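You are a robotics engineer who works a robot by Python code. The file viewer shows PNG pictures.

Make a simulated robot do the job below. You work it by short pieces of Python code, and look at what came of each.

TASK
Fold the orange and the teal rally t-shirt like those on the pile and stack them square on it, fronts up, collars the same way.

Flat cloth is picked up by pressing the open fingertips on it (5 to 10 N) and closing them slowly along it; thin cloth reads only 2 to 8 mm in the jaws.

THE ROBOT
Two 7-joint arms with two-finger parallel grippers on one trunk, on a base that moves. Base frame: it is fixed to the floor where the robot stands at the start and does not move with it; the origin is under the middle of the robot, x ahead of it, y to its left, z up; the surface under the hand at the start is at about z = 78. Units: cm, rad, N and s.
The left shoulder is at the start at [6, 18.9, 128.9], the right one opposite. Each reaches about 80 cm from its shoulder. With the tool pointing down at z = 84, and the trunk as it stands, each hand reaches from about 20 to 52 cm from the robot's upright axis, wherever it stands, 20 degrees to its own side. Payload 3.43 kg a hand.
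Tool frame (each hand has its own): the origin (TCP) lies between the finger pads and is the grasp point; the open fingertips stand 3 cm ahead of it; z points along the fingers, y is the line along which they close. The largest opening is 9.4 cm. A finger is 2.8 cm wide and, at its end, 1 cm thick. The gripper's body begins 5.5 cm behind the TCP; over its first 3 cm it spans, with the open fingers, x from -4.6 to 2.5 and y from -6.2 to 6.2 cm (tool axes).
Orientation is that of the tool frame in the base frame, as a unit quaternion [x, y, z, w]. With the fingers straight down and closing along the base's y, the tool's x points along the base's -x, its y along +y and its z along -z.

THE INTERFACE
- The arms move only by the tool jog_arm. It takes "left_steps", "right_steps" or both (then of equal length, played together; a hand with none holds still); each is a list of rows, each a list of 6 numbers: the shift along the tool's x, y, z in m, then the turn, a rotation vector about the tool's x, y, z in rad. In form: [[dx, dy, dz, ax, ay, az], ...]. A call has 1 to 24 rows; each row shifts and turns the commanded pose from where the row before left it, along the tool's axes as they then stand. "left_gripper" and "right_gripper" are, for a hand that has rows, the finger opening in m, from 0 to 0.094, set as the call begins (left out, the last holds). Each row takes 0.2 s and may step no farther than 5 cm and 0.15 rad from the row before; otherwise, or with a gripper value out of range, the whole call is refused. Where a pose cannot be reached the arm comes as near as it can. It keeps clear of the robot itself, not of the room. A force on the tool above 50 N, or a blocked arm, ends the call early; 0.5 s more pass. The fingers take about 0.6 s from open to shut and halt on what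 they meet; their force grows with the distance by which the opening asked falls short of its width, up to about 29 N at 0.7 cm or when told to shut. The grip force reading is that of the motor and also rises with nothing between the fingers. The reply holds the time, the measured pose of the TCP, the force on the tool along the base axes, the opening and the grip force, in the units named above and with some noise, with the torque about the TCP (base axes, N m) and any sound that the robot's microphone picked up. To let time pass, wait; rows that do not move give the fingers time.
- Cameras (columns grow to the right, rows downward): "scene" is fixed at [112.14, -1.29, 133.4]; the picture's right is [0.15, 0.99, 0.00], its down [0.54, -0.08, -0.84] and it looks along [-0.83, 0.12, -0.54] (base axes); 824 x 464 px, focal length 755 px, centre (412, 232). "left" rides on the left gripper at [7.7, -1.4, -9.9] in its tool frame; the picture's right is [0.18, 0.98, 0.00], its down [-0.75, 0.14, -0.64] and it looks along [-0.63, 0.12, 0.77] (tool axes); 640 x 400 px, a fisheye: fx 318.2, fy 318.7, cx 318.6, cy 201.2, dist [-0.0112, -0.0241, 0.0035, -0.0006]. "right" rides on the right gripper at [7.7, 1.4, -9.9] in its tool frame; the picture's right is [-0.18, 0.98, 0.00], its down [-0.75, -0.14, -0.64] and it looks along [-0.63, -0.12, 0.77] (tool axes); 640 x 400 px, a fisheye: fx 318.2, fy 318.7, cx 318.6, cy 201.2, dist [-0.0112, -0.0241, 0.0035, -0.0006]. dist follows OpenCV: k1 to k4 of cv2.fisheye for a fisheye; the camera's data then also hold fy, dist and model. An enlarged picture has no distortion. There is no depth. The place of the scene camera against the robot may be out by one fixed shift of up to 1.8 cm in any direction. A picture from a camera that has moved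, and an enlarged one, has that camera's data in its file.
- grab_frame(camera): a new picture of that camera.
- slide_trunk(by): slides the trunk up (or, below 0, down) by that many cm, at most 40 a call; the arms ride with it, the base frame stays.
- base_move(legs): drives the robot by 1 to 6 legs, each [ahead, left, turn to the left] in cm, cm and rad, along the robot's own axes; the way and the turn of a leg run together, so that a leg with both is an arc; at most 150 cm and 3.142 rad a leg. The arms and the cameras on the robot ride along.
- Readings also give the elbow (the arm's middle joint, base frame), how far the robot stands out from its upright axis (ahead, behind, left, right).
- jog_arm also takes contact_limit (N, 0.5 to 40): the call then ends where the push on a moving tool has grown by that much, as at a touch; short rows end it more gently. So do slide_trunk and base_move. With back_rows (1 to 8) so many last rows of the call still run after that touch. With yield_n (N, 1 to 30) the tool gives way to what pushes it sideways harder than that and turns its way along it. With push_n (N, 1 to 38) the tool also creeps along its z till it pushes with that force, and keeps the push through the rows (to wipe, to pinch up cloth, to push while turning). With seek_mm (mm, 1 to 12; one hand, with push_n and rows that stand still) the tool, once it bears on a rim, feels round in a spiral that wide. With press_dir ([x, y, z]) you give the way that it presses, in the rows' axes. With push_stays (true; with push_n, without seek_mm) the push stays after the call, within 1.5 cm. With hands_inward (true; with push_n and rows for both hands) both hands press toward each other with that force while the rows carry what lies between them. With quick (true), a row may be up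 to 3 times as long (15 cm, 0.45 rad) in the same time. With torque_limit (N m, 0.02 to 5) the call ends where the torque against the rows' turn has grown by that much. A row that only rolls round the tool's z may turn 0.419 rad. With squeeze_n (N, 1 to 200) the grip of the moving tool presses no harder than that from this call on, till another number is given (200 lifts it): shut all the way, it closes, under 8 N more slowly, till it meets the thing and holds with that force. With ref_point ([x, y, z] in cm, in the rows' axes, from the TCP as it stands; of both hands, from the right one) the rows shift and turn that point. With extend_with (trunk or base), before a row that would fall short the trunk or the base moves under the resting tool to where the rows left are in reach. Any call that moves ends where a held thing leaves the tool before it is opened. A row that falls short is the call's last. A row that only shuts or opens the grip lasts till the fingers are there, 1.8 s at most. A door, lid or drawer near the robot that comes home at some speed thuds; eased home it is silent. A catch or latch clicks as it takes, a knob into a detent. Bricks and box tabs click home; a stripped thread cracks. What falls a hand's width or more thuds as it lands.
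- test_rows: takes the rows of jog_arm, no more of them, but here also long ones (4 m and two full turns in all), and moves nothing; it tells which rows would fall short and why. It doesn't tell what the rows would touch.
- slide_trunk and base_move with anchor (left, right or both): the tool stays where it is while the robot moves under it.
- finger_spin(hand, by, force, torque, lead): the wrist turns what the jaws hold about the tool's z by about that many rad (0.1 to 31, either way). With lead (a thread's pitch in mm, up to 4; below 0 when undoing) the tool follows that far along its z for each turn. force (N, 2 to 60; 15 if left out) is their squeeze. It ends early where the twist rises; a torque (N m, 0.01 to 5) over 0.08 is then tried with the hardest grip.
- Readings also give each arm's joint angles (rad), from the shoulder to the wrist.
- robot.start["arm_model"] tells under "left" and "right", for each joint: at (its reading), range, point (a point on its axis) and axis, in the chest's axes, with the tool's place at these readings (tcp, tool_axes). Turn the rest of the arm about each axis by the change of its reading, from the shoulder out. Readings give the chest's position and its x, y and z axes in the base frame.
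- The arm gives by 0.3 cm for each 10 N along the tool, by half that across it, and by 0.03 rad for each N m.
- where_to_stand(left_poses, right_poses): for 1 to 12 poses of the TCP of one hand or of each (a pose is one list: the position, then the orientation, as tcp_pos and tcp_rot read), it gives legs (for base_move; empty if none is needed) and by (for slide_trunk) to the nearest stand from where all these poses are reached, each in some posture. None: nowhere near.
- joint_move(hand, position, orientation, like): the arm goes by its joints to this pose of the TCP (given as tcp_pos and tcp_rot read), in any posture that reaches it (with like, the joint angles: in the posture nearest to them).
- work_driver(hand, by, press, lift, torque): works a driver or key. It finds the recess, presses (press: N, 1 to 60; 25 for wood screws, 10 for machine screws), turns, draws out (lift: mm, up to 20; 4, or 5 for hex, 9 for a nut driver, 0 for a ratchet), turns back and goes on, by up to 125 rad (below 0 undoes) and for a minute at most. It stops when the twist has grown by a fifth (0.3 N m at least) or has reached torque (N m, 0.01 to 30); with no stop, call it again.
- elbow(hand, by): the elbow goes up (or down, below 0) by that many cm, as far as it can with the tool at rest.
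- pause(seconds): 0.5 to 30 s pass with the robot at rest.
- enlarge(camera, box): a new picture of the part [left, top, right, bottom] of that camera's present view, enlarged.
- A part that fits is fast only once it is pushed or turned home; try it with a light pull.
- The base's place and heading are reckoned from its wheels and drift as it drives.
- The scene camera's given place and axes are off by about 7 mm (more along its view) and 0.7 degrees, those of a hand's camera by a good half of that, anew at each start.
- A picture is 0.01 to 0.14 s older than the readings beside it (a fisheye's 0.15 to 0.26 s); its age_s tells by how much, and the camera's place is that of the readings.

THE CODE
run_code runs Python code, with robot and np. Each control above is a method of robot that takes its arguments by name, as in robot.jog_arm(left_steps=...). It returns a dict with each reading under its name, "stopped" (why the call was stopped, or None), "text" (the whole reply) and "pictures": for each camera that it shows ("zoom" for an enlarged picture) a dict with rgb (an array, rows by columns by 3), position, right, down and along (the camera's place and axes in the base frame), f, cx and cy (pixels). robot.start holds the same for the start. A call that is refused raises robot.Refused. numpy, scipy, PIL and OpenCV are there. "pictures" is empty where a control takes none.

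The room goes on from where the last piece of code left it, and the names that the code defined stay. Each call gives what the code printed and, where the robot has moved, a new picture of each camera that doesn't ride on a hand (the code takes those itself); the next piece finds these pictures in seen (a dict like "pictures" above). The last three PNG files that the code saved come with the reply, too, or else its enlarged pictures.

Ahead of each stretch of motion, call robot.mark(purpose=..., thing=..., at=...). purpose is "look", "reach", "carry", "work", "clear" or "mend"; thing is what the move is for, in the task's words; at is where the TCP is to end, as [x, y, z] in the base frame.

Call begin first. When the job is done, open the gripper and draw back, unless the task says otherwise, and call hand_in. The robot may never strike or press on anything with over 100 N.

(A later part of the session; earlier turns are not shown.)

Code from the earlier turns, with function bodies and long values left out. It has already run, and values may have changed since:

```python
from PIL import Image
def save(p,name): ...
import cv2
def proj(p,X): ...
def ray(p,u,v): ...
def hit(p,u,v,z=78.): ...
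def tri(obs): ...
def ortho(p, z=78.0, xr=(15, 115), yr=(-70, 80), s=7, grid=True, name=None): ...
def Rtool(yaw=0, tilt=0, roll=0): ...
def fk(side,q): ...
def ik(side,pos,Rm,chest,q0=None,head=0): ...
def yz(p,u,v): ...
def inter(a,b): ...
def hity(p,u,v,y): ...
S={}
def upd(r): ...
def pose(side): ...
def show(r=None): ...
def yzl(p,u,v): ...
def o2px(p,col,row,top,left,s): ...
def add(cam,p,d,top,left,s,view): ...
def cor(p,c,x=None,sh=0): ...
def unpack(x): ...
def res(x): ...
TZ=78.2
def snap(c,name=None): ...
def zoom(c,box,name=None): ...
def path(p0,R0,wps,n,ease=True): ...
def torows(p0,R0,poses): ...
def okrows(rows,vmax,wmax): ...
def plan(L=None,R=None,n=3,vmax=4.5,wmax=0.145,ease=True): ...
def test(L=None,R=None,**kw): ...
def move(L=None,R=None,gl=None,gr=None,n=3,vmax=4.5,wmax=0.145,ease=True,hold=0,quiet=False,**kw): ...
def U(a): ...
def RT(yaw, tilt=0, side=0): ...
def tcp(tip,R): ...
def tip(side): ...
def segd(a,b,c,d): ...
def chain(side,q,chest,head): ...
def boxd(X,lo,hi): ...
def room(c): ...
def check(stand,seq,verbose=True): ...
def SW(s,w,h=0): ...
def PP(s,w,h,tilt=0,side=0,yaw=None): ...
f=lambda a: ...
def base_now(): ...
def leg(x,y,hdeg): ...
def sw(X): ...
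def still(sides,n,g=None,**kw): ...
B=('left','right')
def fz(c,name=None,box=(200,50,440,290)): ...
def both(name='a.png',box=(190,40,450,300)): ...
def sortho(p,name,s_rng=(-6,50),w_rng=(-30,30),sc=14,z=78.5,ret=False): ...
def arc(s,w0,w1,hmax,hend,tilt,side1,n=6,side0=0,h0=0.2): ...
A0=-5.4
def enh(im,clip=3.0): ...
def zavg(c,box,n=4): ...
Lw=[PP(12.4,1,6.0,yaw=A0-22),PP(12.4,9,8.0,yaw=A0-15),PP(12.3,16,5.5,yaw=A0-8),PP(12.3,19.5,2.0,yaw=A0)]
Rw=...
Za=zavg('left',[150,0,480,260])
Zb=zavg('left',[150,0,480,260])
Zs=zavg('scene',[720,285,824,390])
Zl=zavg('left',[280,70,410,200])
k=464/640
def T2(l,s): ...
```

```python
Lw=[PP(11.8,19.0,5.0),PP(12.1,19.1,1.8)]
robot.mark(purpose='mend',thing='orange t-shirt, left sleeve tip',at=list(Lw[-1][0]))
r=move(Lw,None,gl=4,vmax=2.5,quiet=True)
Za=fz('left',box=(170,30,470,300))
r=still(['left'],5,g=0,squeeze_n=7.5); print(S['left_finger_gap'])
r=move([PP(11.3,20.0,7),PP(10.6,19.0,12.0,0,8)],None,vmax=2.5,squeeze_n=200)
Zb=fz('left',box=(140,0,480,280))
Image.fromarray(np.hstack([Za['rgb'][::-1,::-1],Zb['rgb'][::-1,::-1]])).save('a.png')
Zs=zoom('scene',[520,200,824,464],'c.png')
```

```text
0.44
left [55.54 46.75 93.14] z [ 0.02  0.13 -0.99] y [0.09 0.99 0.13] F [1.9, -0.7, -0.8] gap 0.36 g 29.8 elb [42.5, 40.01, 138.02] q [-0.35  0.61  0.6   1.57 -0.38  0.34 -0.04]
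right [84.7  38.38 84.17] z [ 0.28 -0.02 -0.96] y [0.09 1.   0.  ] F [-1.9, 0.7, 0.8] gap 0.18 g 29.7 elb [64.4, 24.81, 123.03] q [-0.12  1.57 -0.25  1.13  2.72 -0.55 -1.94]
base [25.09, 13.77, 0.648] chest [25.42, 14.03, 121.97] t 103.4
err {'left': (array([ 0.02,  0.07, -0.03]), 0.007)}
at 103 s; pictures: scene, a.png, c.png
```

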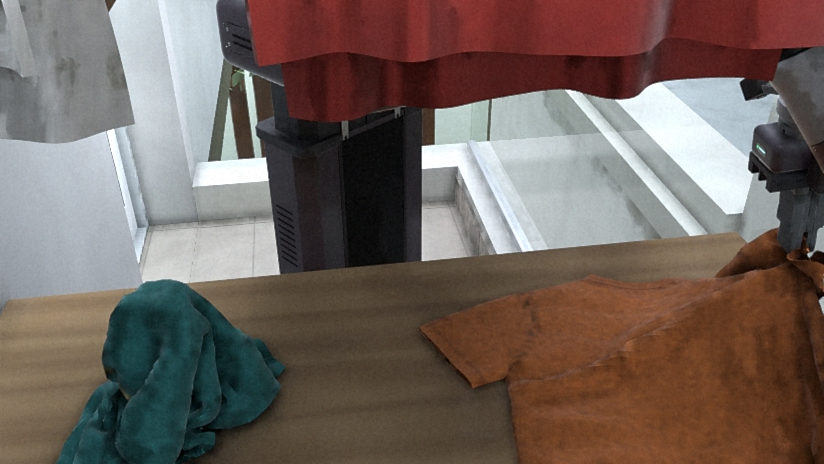

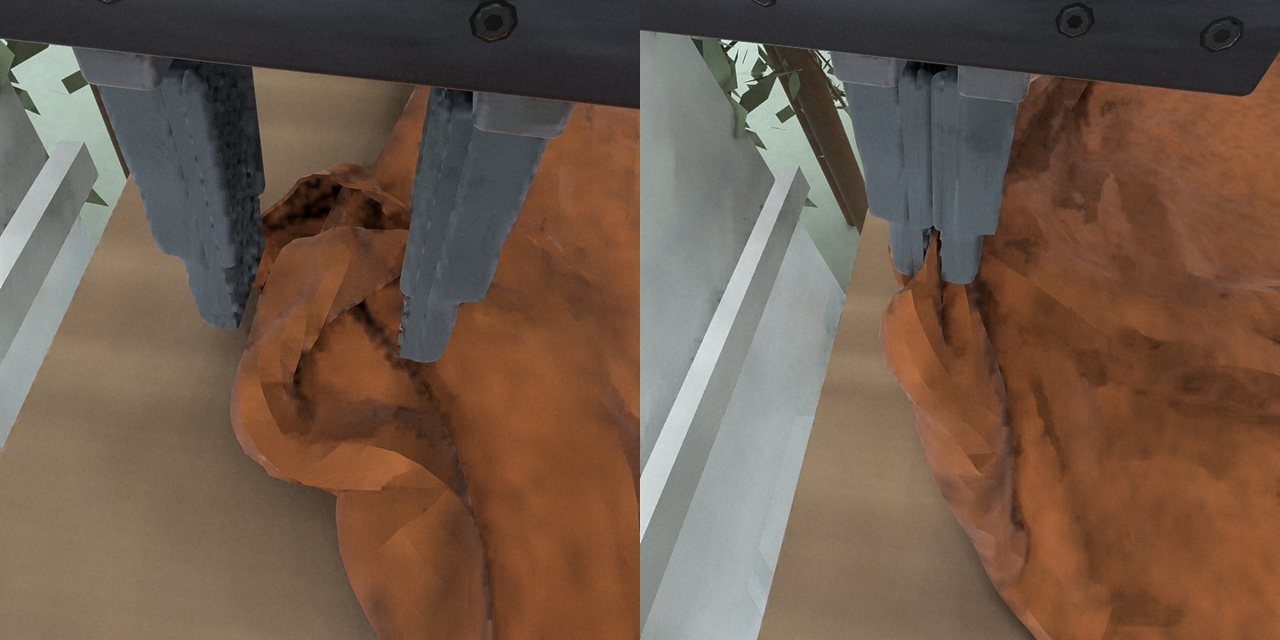

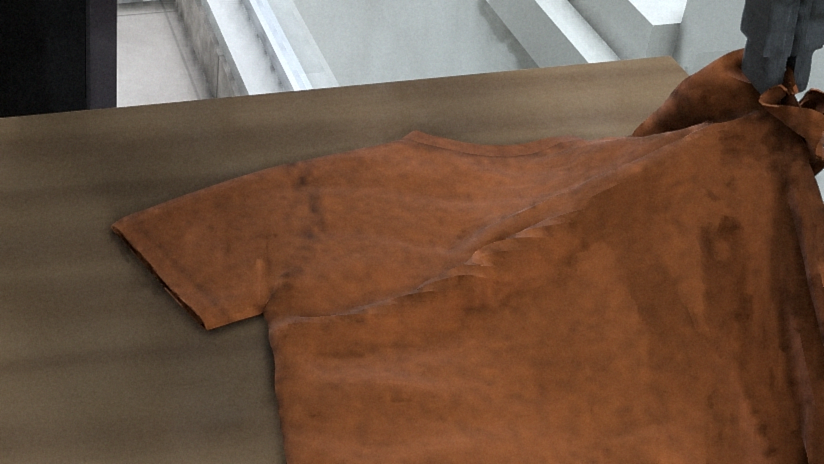

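```python
r=still(['left'],3,squeeze_n=2); print(S['left_finger_gap'],S['left_grip_force'],S['left_ft_force'])
for i in range(1):
    r=move([PP(9.0,19.0,12.4,0,8)],None,n=5,quiet=True); print(S['left_finger_gap'],S['left_grip_force'],S['left_ft_force'],S['right_ft_force'])
Zb=fz('left','a.png',box=(140,0,480,280))
Zs=zoom('scene',[520,200,824,464],'c.png')
```

```text
0.47 3.2 [1.1, -0.6, -0.5]
0.47 3.5 [2.9, -0.9, -1.0] [-3.1, 1.1, 1.1]
at 106 s; pictures: scene, a.png, c.png
```

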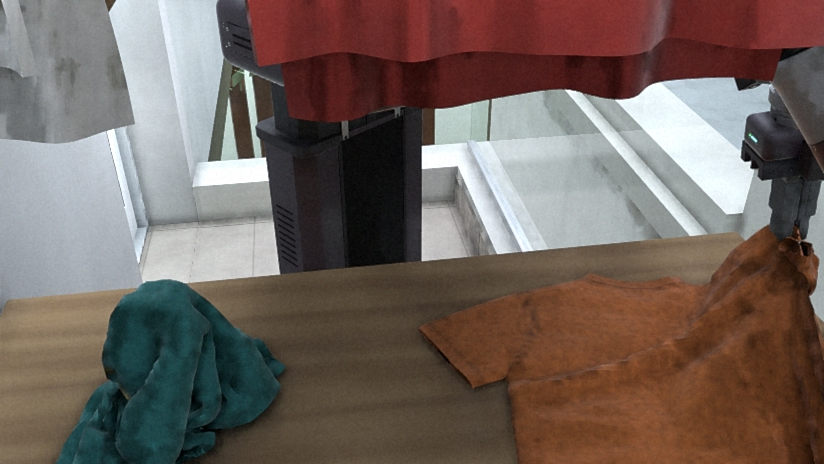

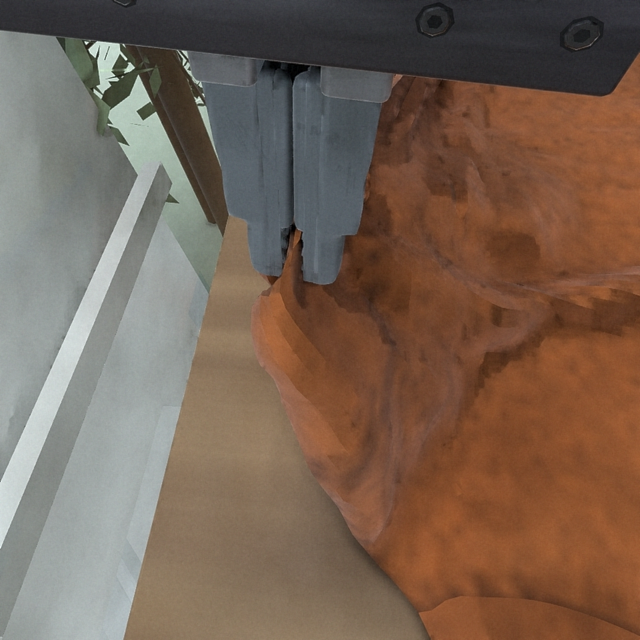

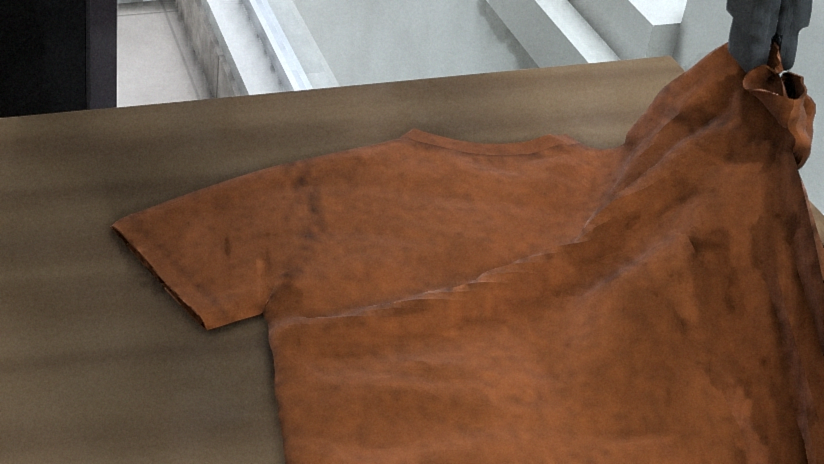

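```python
Zs=zavg('scene',[720,195,824,320]); Zl=zavg('left',[230,40,380,190])
Image.fromarray(np.hstack([enh(Zl['rgb'][::-1,::-1],1.5),enh(cv2.resize(Zs['rgb'],None,fx=640/464,fy=640/464),1.5)])).save('a.png')
```

```text
at 106 s; pictures: a.png
```

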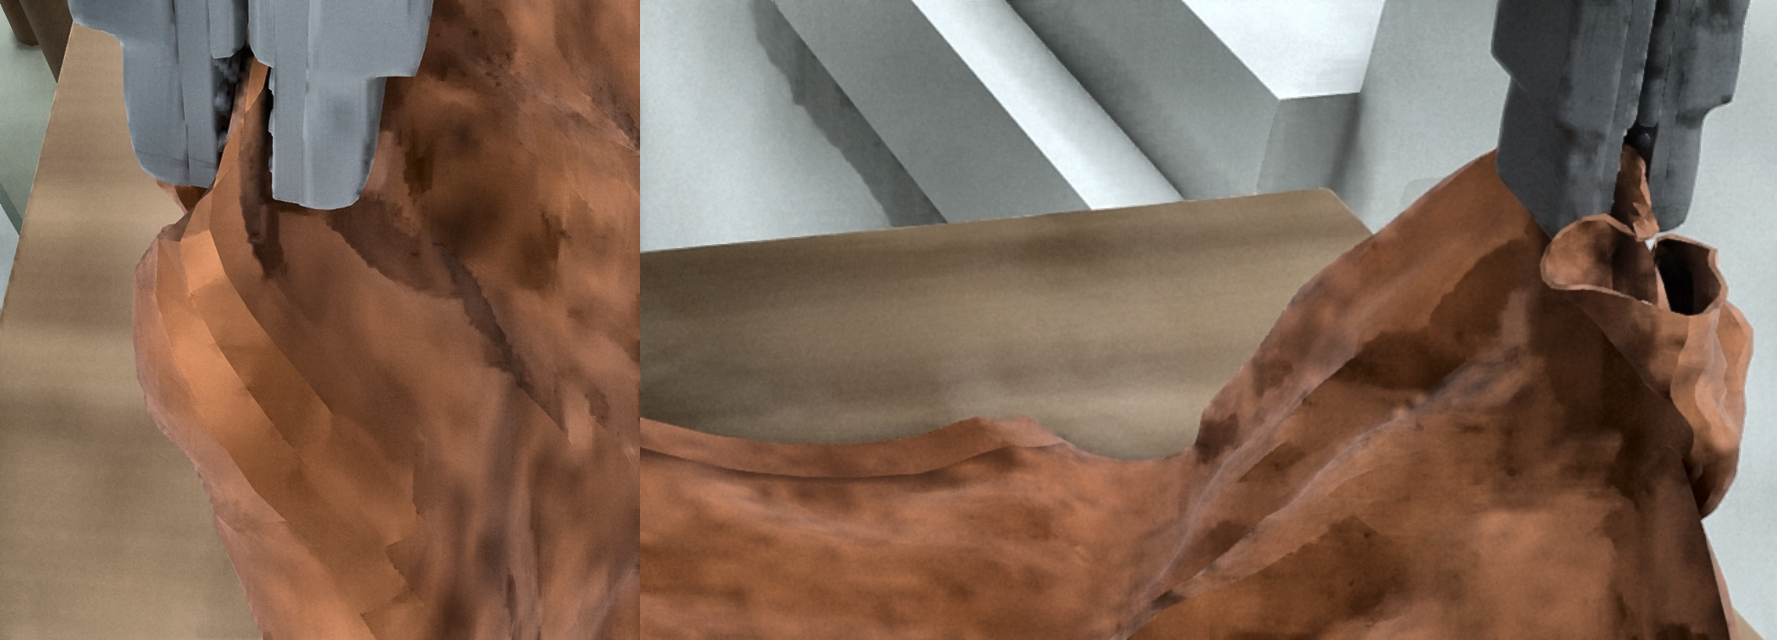

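```python
r=move([PP(7.8,19.2,13.2,0,8)],None,n=5,quiet=True); print(S['left_finger_gap'],S['left_grip_force'],S['left_ft_force'],S['right_ft_force'])
Zs=zavg('scene',[700,185,824,330]); Zl=zavg('left',[200,20,400,220])
Image.fromarray(np.hstack([enh(Zl['rgb'][::-1,::-1],1.5),enh(cv2.resize(Zs['rgb'],None,fx=640/464,fy=640/464),1.5)])).save('a.png')
```

```text
0.47 3.3 [3.8, -1.4, -1.2] [-3.6, 1.1, 1.3]
at 108 s; pictures: scene, a.png
```

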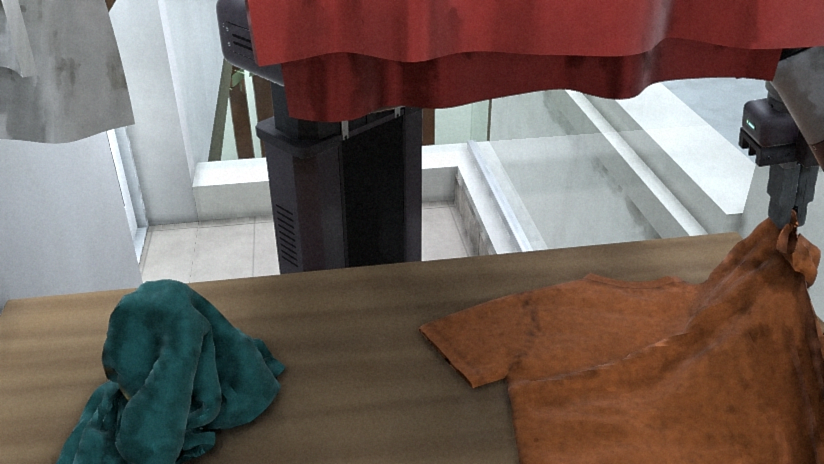

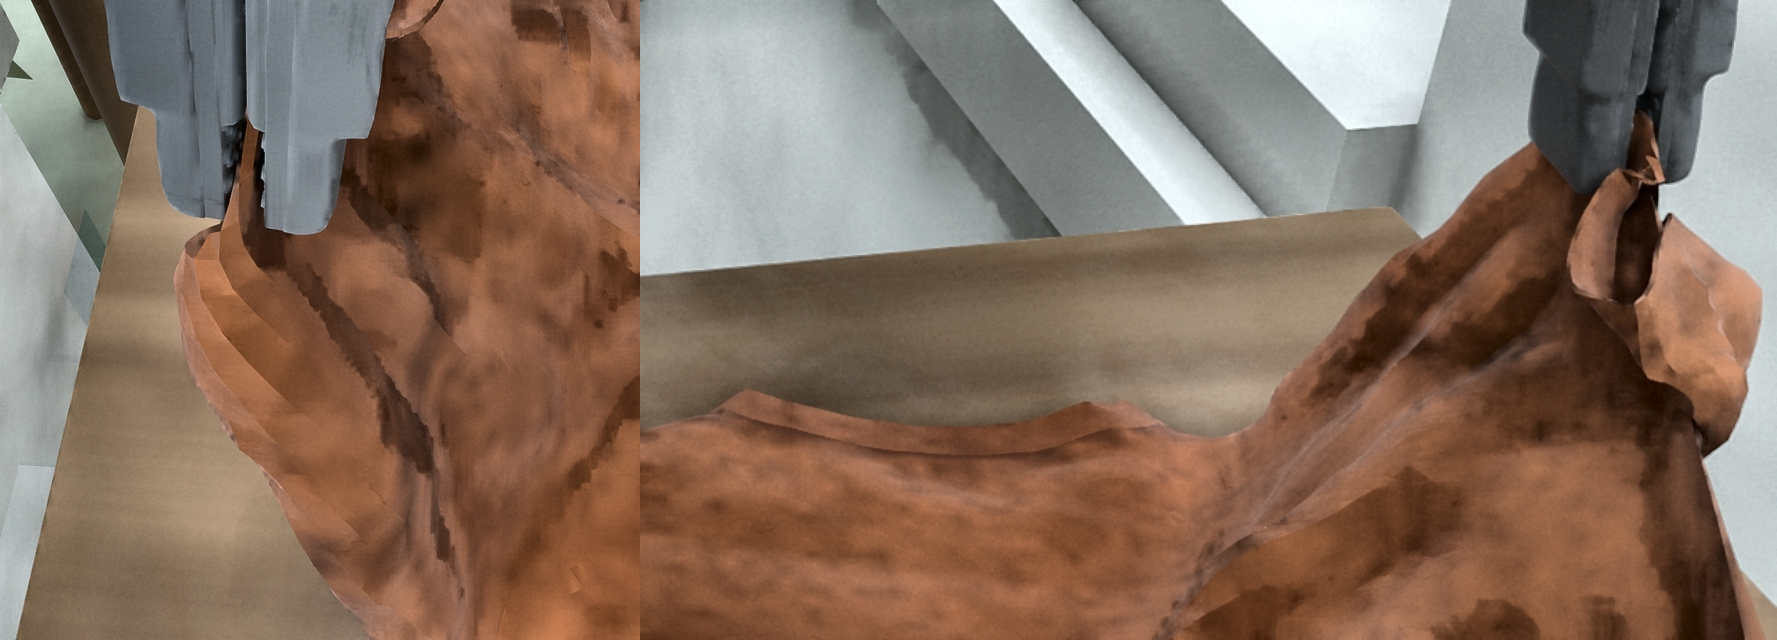

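```python
a=sortho(zoom('right',[0,0,500,250]),None,s_rng=(-4,48),w_rng=(-24,24),sc=14,z=78.6,ret=True)
b=sortho(zoom('scene',[380,200,824,464]),None,s_rng=(-4,48),w_rng=(-24,24),sc=14,z=78.6,ret=True)
Image.fromarray(np.hstack([a,b])).save('a.png')
Image.fromarray(np.hstack([snap(c)['rgb'][::-1,::-1] for c in B])).save('b.png')
```

```text
at 108 s; pictures: a.png, b.png
```

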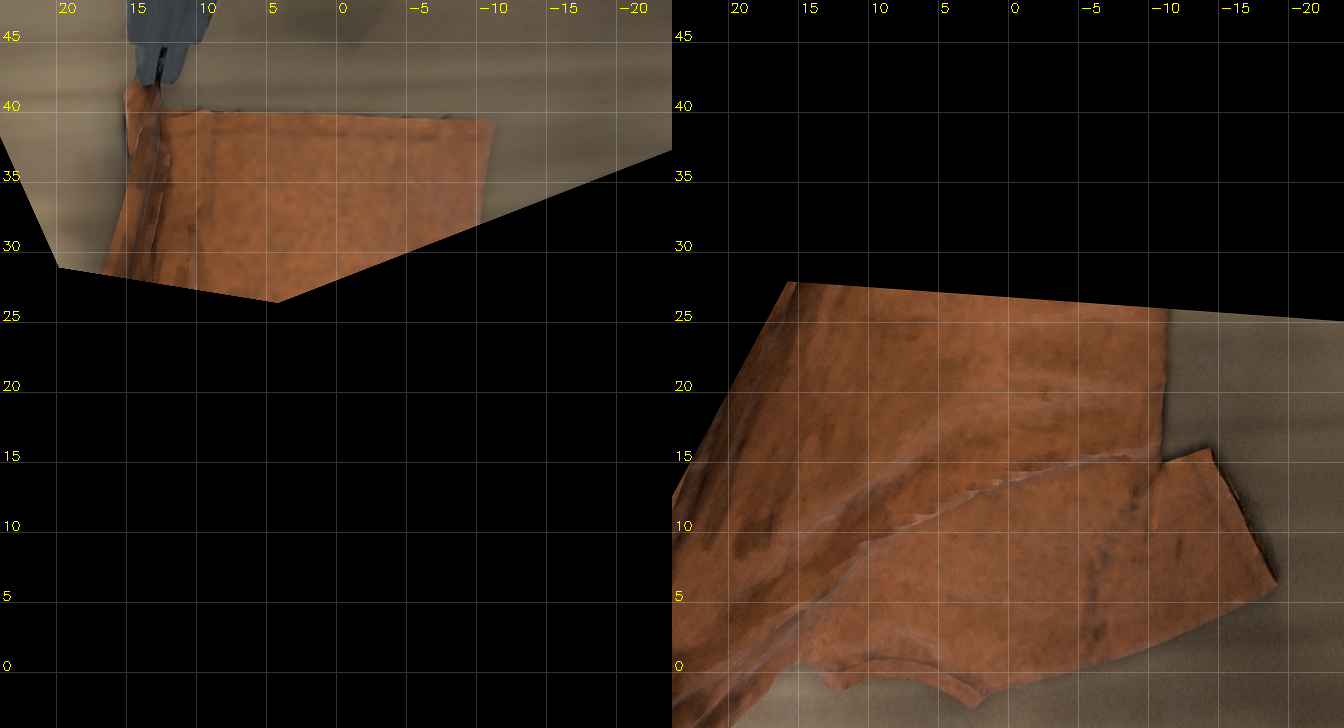

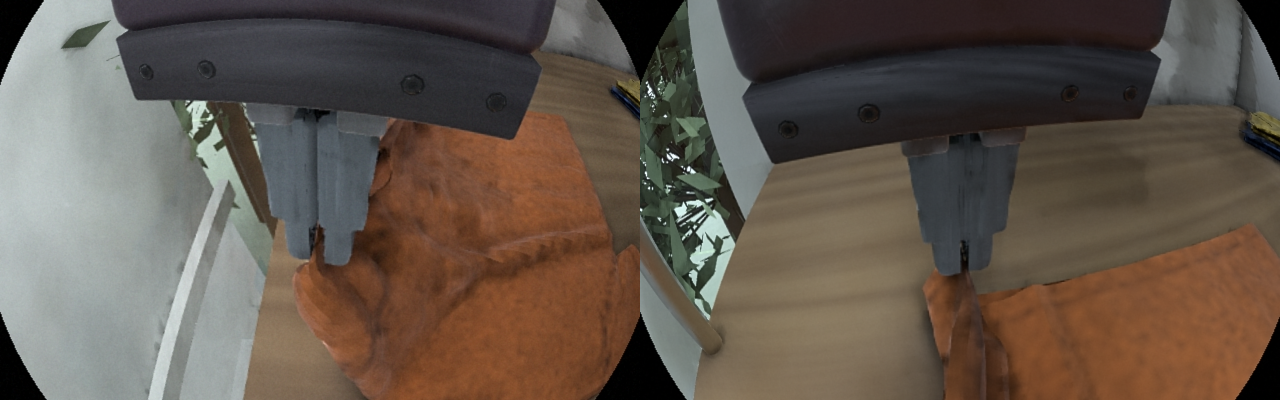

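```python
Lw=[PP(9.0,20.5,9,0,10),PP(9.0,22.3,4.5,0,12)]
Rw=[PP(40.6,17.5,3.2,16,0),PP(40.2,20.0,1.5,16,-15)]
robot.mark(purpose='mend',thing='orange t-shirt, lay the left side out',at=list(Rw[-1][0]))
r=move(Lw,Rw,vmax=2.0)
Rw=[PP(40.2,21.0,2.0,16,-12),PP(38.5,19,6.5,14,0),PP(26,13,8,8,10),PP(14,10.5,5,0,22)]
test(None,Rw)
r=move(None,Rw,gr=2.8,vmax=3.5)
Image.fromarray(np.hstack([snap(c)['rgb'][::-1,::-1] for c in B])).save('b.png')
```

```text
left [54.08 48.97 88.13] z [ 0.02  0.19 -0.98] y [0.09 0.98 0.19] F [0.2, -0.2, 0.0] gap 0.47 g 2.7 elb [42.98, 41.2, 133.69] q [-0.31  0.65  0.78  1.41 -0.7   0.28  0.24]
right [84.59 43.65 84.16] z [ 0.27 -0.07 -0.96] y [ 0.09  0.99 -0.04] F [-0.5, 0.0, -0.1] gap 0.18 g 28.2 elb [61.9, 25.7, 113.99] q [-0.2   1.87 -0.29  0.48  2.83 -0.96 -2.04]
base [25.09, 13.77, 0.648] chest [25.4, 14.06, 121.98] t 109.2
err {'left': (array([-0.14, -0.94,  2.5 ]), 0.015), 'right': (array([ 0.22, -2.48,  1.67]), 0.221)}
12 rows; right hand would fall short: row 1, 2, 4, 5 (row 1: joint 5 at its end (1 is at the shoulder); short by 2.2 cm and 0.07 rad; another posture of the arm reaches the last pose; with extend_with the robot looks for a place from which the rows are in reach)
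left [54.1  48.97 88.13] z [ 0.01  0.19 -0.98] y [0.09 0.98 0.19] F [0.0, -0.2, 0.0] gap 0.47 g 3.5 elb [42.98, 41.2, 133.69] q [-0.31  0.66  0.78  1.41 -0.7   0.28  0.24]
right [84.51 43.58 84.12] z [ 0.27 -0.07 -0.96] y [ 0.09  0.99 -0.04] F [-0.3, 0.1, 0.0] gap 2.78 g 0.0 elb [61.9, 25.81, 114.5] q [-0.2   1.86 -0.3   0.52  2.83 -0.95 -2.04]
base [25.09, 13.77, 0.648] chest [25.42, 14.07, 121.98] t 109.9
err {'right': (array([26.47,  6.38, -1.86]), 0.51)}
at 110 s; pictures: scene, b.png
```

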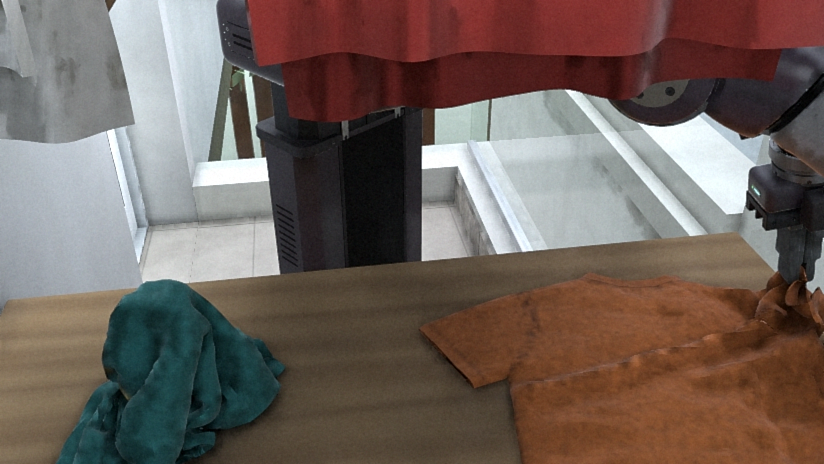

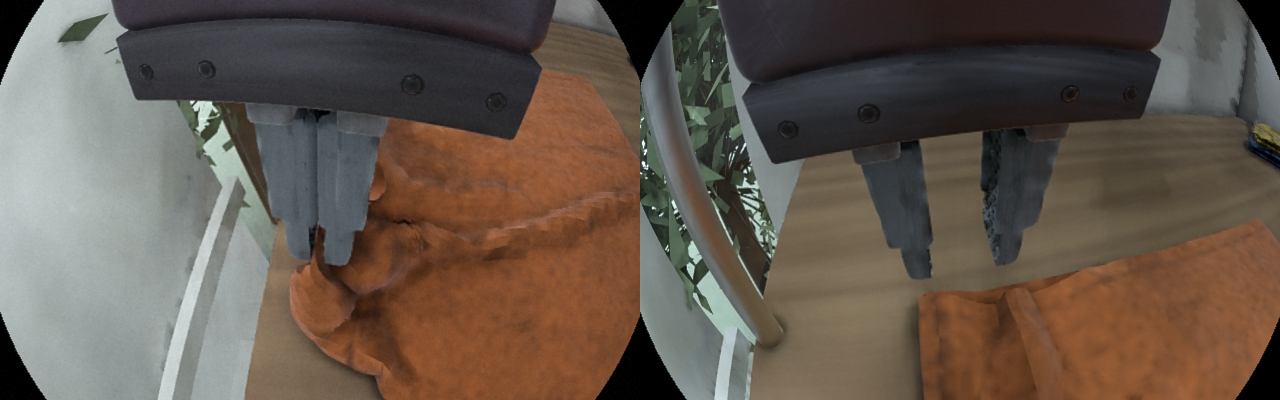

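```python
def tst(L=None,R=None,**kw):
    RW,PS=plan(L,R,**kw); n=len(list(RW.values())[0])
    if n>24:
        PS={k:[v_[int(i)] for i in np.linspace(0,n-1,24)] for k,v_ in PS.items()}; RW={k:torows(*pose(k),PS[k]) for k in PS}
    t=robot.test_rows(**{k+'_steps':v_ for k,v_ in RW.items()})['text']
    return t.startswith('every row is in reach'),t[:600]
_move=move
class Short(Exception): pass
def move(L=None,R=None,force=False,**kw):
    pk={k:kw[k] for k in('n','vmax','wmax','ease') if k in kw}
    ok,t=tst(L,R,**pk)
    if not ok and not force: raise Short(t)
    r=_move(L,R,**kw)
    if r['stopped'] or 'short' in r['text']: print(r['text']); raise Short('stopped')
    return r
C=[[PP(39.5,16,5.5,16,0),PP(32,9,8,14,3),PP(22,9,8,8,14),PP(14,10.5,5,0,22)],
   [PP(39.5,16,5.5,18,0),PP(32,9,8,20,3),PP(22,9,8,14,14),PP(14,10.5,5,4,22)]]
for c in C: print(tst(None,c,vmax=3.5))
check((25.4,14,37.1,122),[(PP(9,21,6,0,10),w) for w in C[0]])
```

```text
(True, 'every row is in reach')
(True, 'every row is in reach')
l e0.0/0.00 q[-0.3  0.7  0.8  1.4 -0.7  0.3  0.2] line 29 | r e0.0/0.00 q[-0.2  1.5 -0.2  1.   2.8 -0.6 -1.9] line 11 | arms 21
l e0.0/0.00 q[-0.3  0.7  0.8  1.4 -0.7  0.3  0.2] line 29 | r e0.0/0.00 q[-0.2  1.1  0.1  1.6  2.4 -0.3 -1.5] line 13 | arms 20
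l e0.0/0.00 q[-0.3  0.7  0.8  1.4 -0.7  0.3  0.2] line 29 | r e0.0/0.00 q[-0.3  0.6  0.9  1.4  2.5  0.  -1.4] shelf 17 | arms 16
l e0.0/0.00 q[-0.3  0.7  0.8  1.4 -0.7  0.3  0.2] line 29 | r e0.0/0.00 q[-0.4  0.6  1.   1.4  2.5  0.3 -1.4] shelf 17 | arms 13
at 110 s; pictures: scene
```

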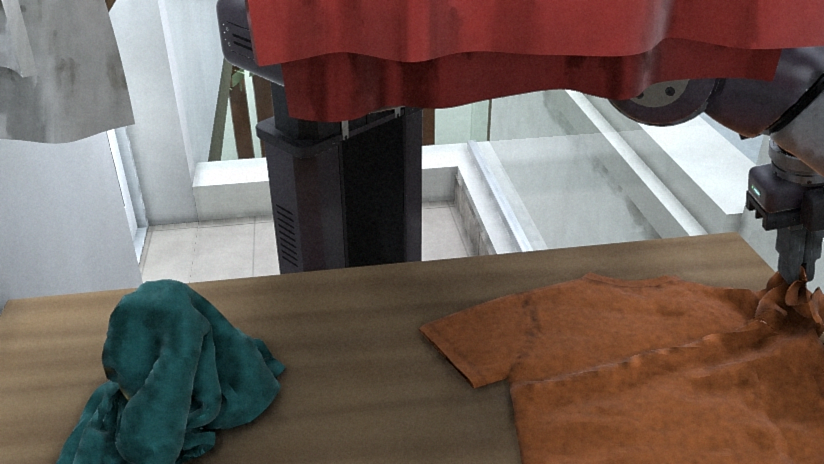

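```python
Rw=C[0][:3]+[PP(14,11,5,0,22),PP(13,11.5,2.2,0,22)]
robot.mark(purpose='mend',thing='orange t-shirt, pin the back panel',at=list(Rw[-1][0]))
r=move(None,Rw,gr=1.5,vmax=3.5)
r=still(['right'],7,push_n=10,push_stays=True); print(tip('right'),S['right_ft_force'])
def peek(name='a.png'):
    Zs=zavg('scene',[620,170,824,400],2); Zl=zavg('left',[160,0,460,260],2)
    Image.fromarray(np.hstack([Zl['rgb'][::-1,::-1],cv2.resize(Zs['rgb'],None,fx=640/464,fy=640/464)])).save(name)
robot.mark(purpose='mend',thing='orange t-shirt, draw the left sleeve out',at=list(PP(8,22,13)[0]))
r=move([PP(8.3,22.0,12.5,0,6)],None,vmax=1.3,quiet=True); print(S['left_finger_gap'],S['left_grip_force'],S['left_ft_force'],S['right_ft_force'])
peek()
```

```text
left [54.07 48.99 88.13] z [ 0.02  0.19 -0.98] y [0.09 0.98 0.19] F [0.1, -0.2, 0.0] gap 0.47 g 3.5 elb [43.2, 41.21, 133.7] q [-0.31  0.67  0.74  1.44 -0.71  0.27  0.25]
right [57.01 38.18 83.41] z [ 0.03  0.37 -0.93] y [0.09 0.93 0.37] F [-0.2, 0.5, 0.0] gap 1.48 g 0.0 elb [55.92, 30.0, 130.2] q [-0.44  1.36 -0.3   2.18 -0.31 -0.48  1.48]
base [25.09, 13.77, 0.648] chest [25.34, 14.09, 121.72] t 113.8
err {'right': (array([-0.13, -0.11,  0.23]), 0.008)}
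[57.09686046 40.00840304 78.89035995] [0.4, 0.1, 1.2]
0.49 3.8 [0.8, -2.2, -2.7] [-0.9, 0.1, 10.0]
at 117 s; pictures: scene, a.png
```

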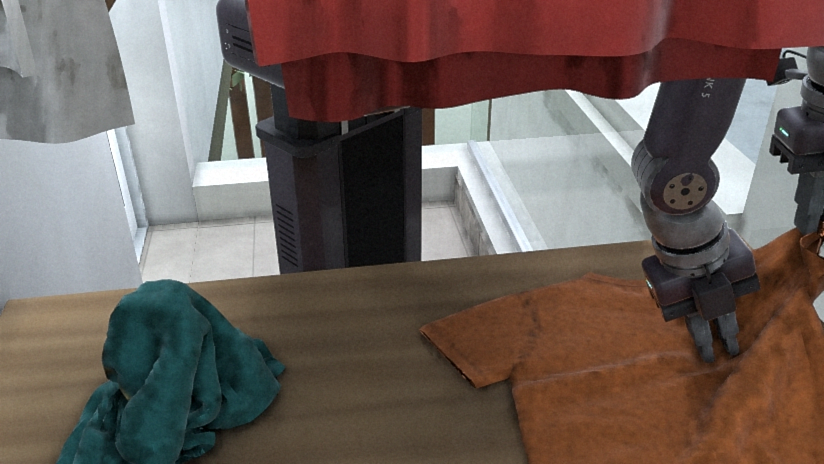

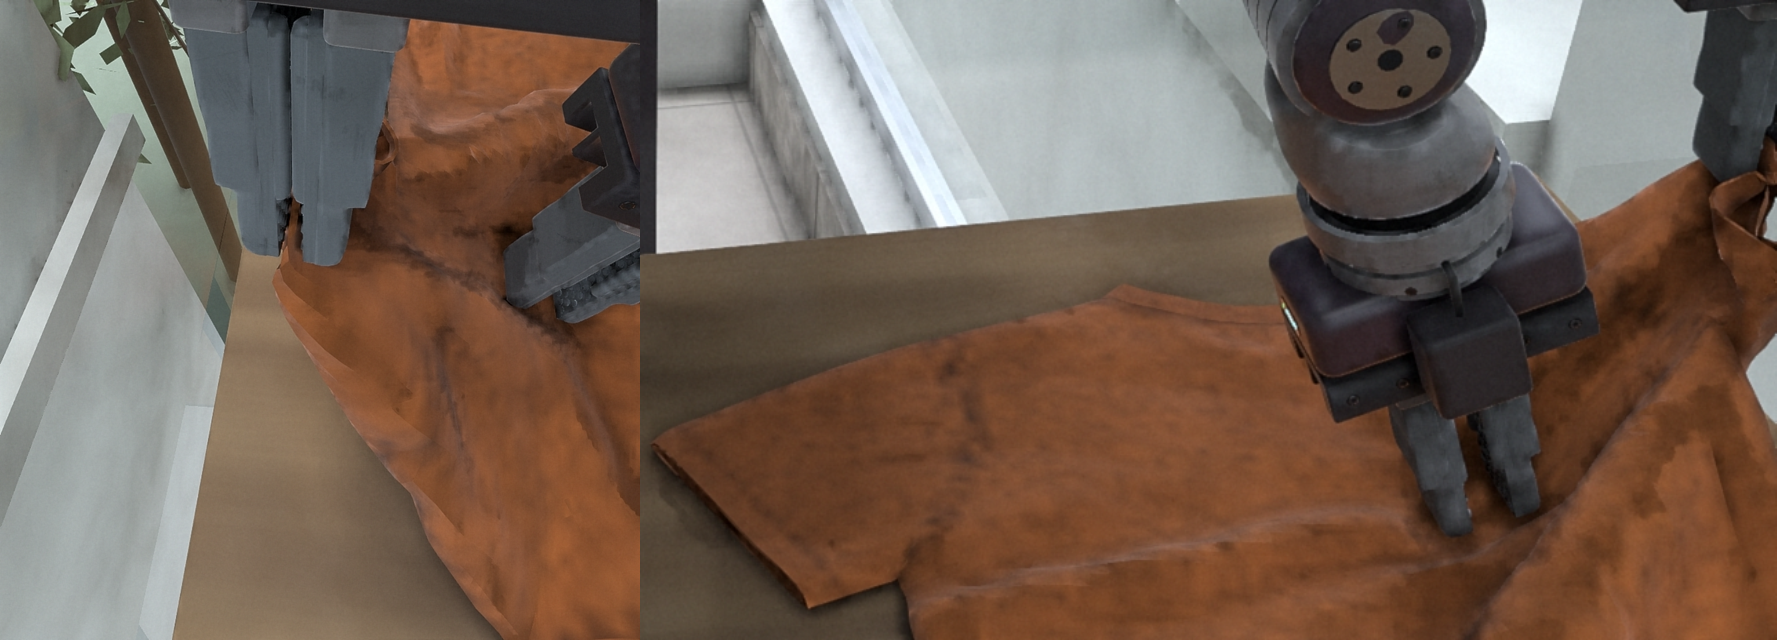

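```python
r=move([PP(8.0,22.3,14.6,0,6)],None,vmax=0.8,quiet=True); print(S['left_finger_gap'],S['left_grip_force'],S['left_ft_force'],S['right_ft_force'])
peek()
Image.fromarray(np.hstack([snap(c)['rgb'][::-1,::-1] for c in B])).save('b.png')
```

```text
0.39 3.1 [0.3, -1.2, -1.8] [-0.9, 1.2, 9.5]
at 119 s; pictures: scene, a.png, b.png
```

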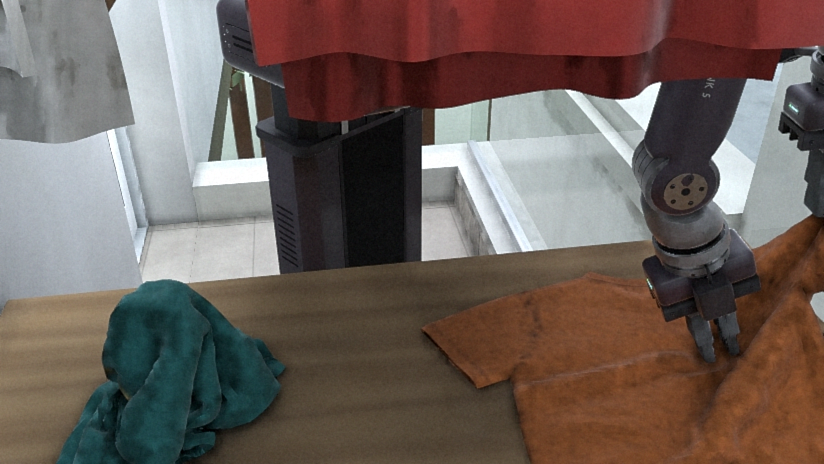

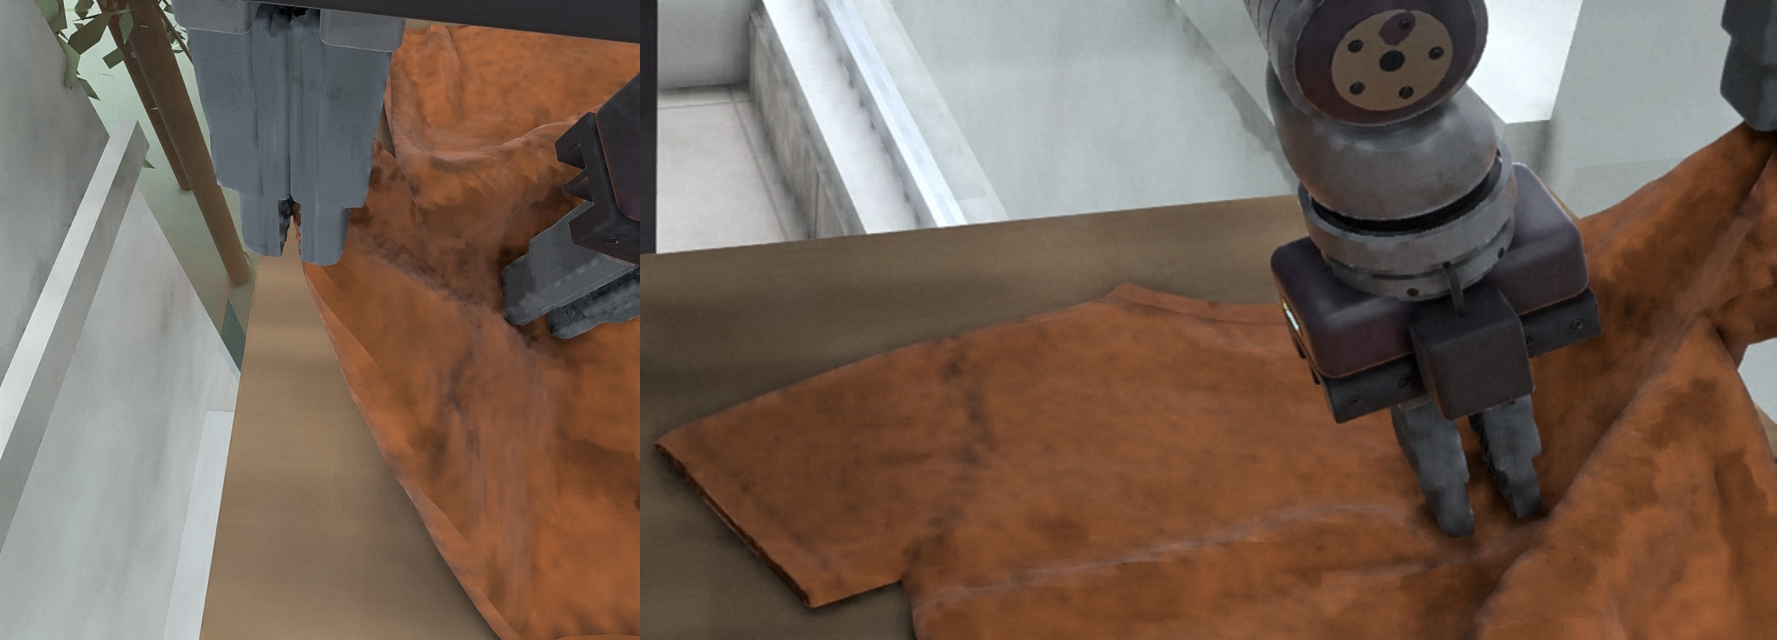

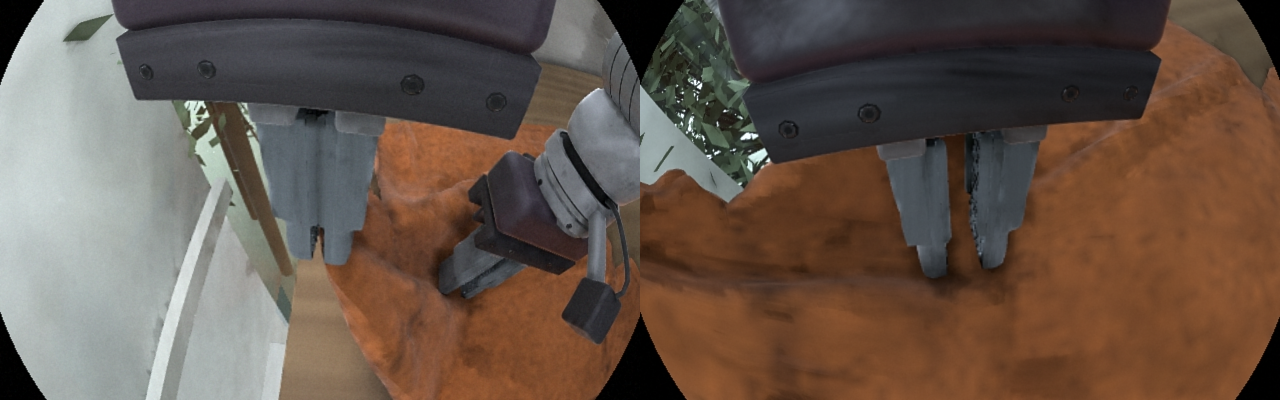

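```python
r=move([PP(8.3,22.3,13.3,0,6)],None,vmax=1,quiet=True,squeeze_n=200); print(S['left_finger_gap'],S['left_grip_force'])
Lw=[PP(8.5,22.6,12,0,8),PP(8.5,23.5,10,0,14)]
Rw=[PP(13.5,11,4.5,0,20),PP(23,12,8,10,12),PP(35,15.5,7,18,6)]
robot.mark(purpose='reach',thing='orange t-shirt, left hem corner',at=list(Rw[-1][0]))
r=move(Lw,Rw,gr=3.0,vmax=3.5)
Pr=snap('right')
a=sortho(zoom('right',[100,0,640,250]),None,s_rng=(-6,46),w_rng=(-22,32),sc=13,z=78.6,ret=True)
b=sortho(zoom('scene',[380,200,824,464]),None,s_rng=(-6,46),w_rng=(-22,32),sc=13,z=78.6,ret=True)
Image.fromarray(np.hstack([a,b])).save('a.png')
Image.fromarray(np.hstack([snap(c)['rgb'][::-1,::-1] for c in B])).save('b.png')
```

```text
0.29 28.8
left [53.89 51.05 91.09] z [ 0.02  0.24 -0.97] y [0.09 0.97 0.24] F [-0.1, -0.3, 0.2] gap 0.29 g 28.9 elb [42.2, 41.8, 136.1] q [-0.28  0.61  0.75  1.45 -0.79  0.3   0.3 ]
right [78.51 41.11 87.71] z [ 0.32  0.07 -0.95] y [0.09 0.99 0.1 ] F [-0.4, 0.2, -0.1] gap 3.02 g 0.0 elb [61.4, 26.81, 129.4] q [-0.23  1.4  -0.25  1.48  2.45 -0.33 -1.52]
base [25.09, 13.77, 0.648] chest [25.39, 14.1, 122.72] t 123.2
err {'left': (array([ 0.07, -0.  , -0.02]), 0.007), 'right': (array([-0.06,  0.  , -0.33]), 0.003)}
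at 123 s; pictures: scene, a.png, b.png
```

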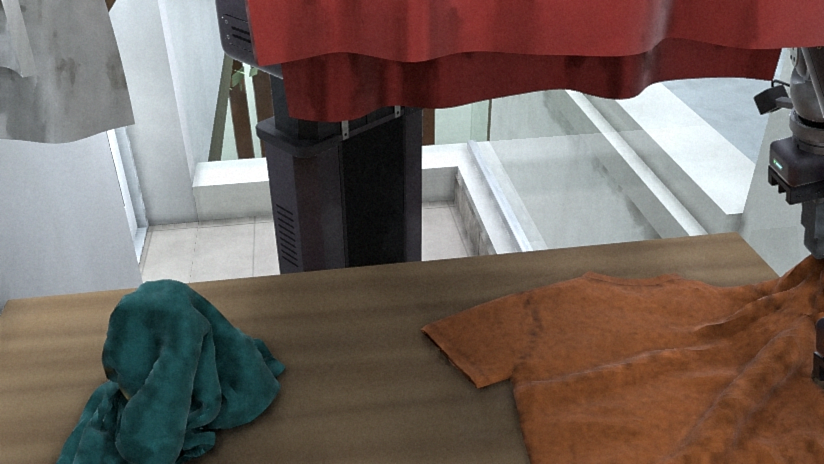

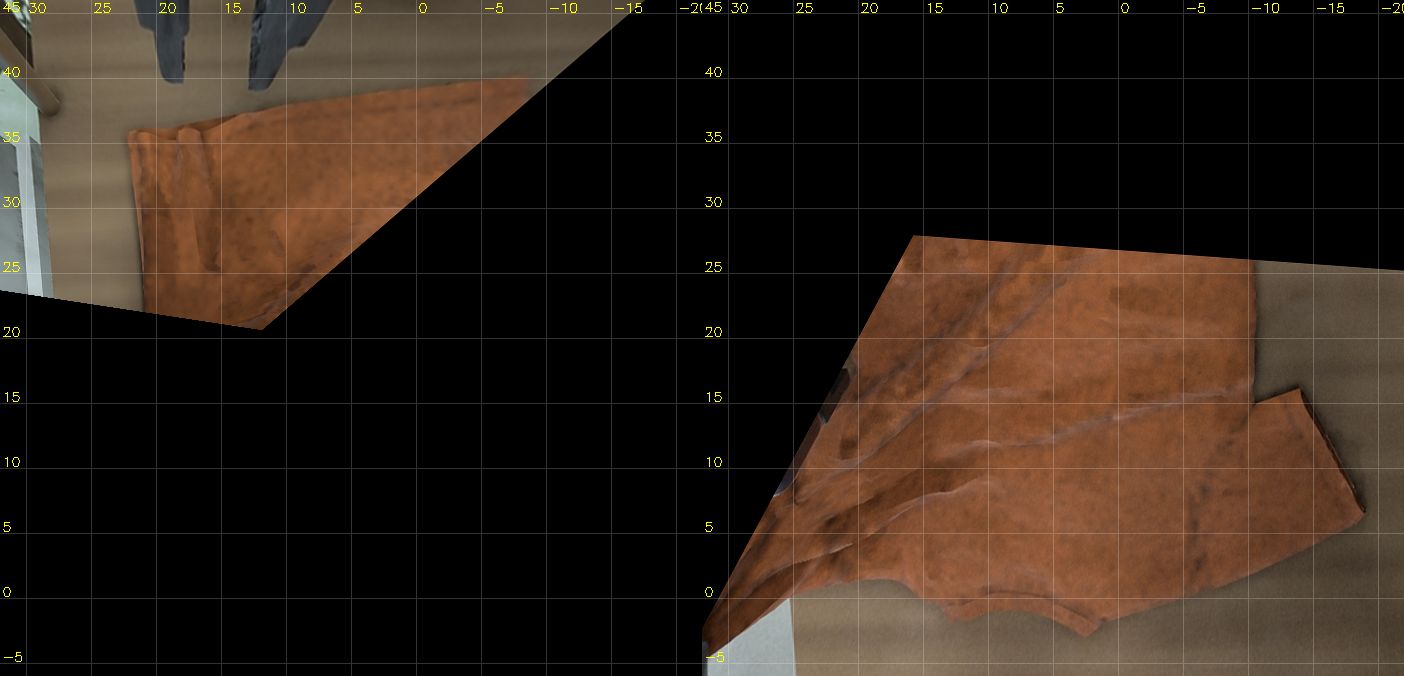

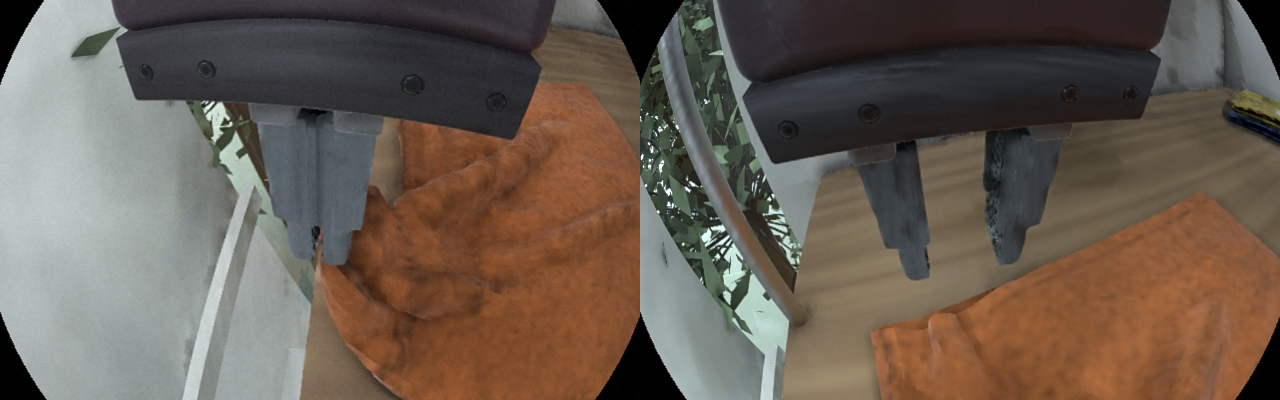

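```python
Rw=[PP(34.8,18.6,4,18,4),PP(35.2,19.5,1.3,18,2)]
print(tst(None,Rw+[PP(39,17,4,18,6),PP(40.5,11,2,16,30)]))
r=move(None,Rw,vmax=2,contact_limit=6)
r=still(['right'],7,push_n=7); print(tip('right'),S['right_ft_force'])
Za=fz('right',box=(170,30,470,300))
robot.mark(purpose='work',thing='orange t-shirt, pinch the left hem corner',at=list(pose('right')[0]))
r=still(['right'],6,g=0,push_n=7,squeeze_n=7.5); show(r)
Zb=fz('right',box=(170,30,470,300))
Image.fromarray(np.hstack([Za['rgb'][::-1,::-1],Zb['rgb'][::-1,::-1]])).save('a.png')
```

```text
(True, 'every row is in reach')
left [53.9  51.06 91.08] z [ 0.02  0.23 -0.97] y [0.09 0.97 0.23] F [0.1, -0.2, 0.3] gap 0.29 g 28.9 elb [42.2, 41.8, 136.1] q [-0.28  0.61  0.75  1.46 -0.79  0.3   0.3 ]
right [79.22 45.24 82.37] z [ 0.31  0.   -0.95] y [0.1  0.99 0.04] F [-0.5, -0.1, 0.0] gap 3.02 g 0.1 elb [60.3, 28.2, 119.98] q [-0.29  1.7  -0.28  0.98  2.69 -0.6  -1.74]
base [25.09, 13.77, 0.648] chest [25.4, 14.11, 122.72] t 127.3
err {'right': (array([ 0.05, -0.03,  0.02]), 0.003)}
[80.54666675 45.31143277 78.56672854] [-2.1, 0.1, 7.0]
left [53.87 51.03 91.1 ] z [ 0.02  0.24 -0.97] y [0.09 0.97 0.24] F [0.0, -0.2, 0.3] gap 0.29 g 29.0 elb [42.2, 41.79, 136.0] q [-0.28  0.61  0.75  1.45 -0.79  0.3   0.29]
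right [79.7  45.26 81.37] z [ 0.31  0.01 -0.95] y [0.09 0.99 0.04] F [-0.8, -1.6, 6.8] gap 0.26 g 12.1 elb [60.4, 27.89, 118.2] q [-0.28  1.76 -0.28  0.89  2.71 -0.62 -1.78]
base [25.09, 13.77, 0.648] chest [25.33, 14.03, 122.73] t 132.1
at 132 s; pictures: scene, a.png
```

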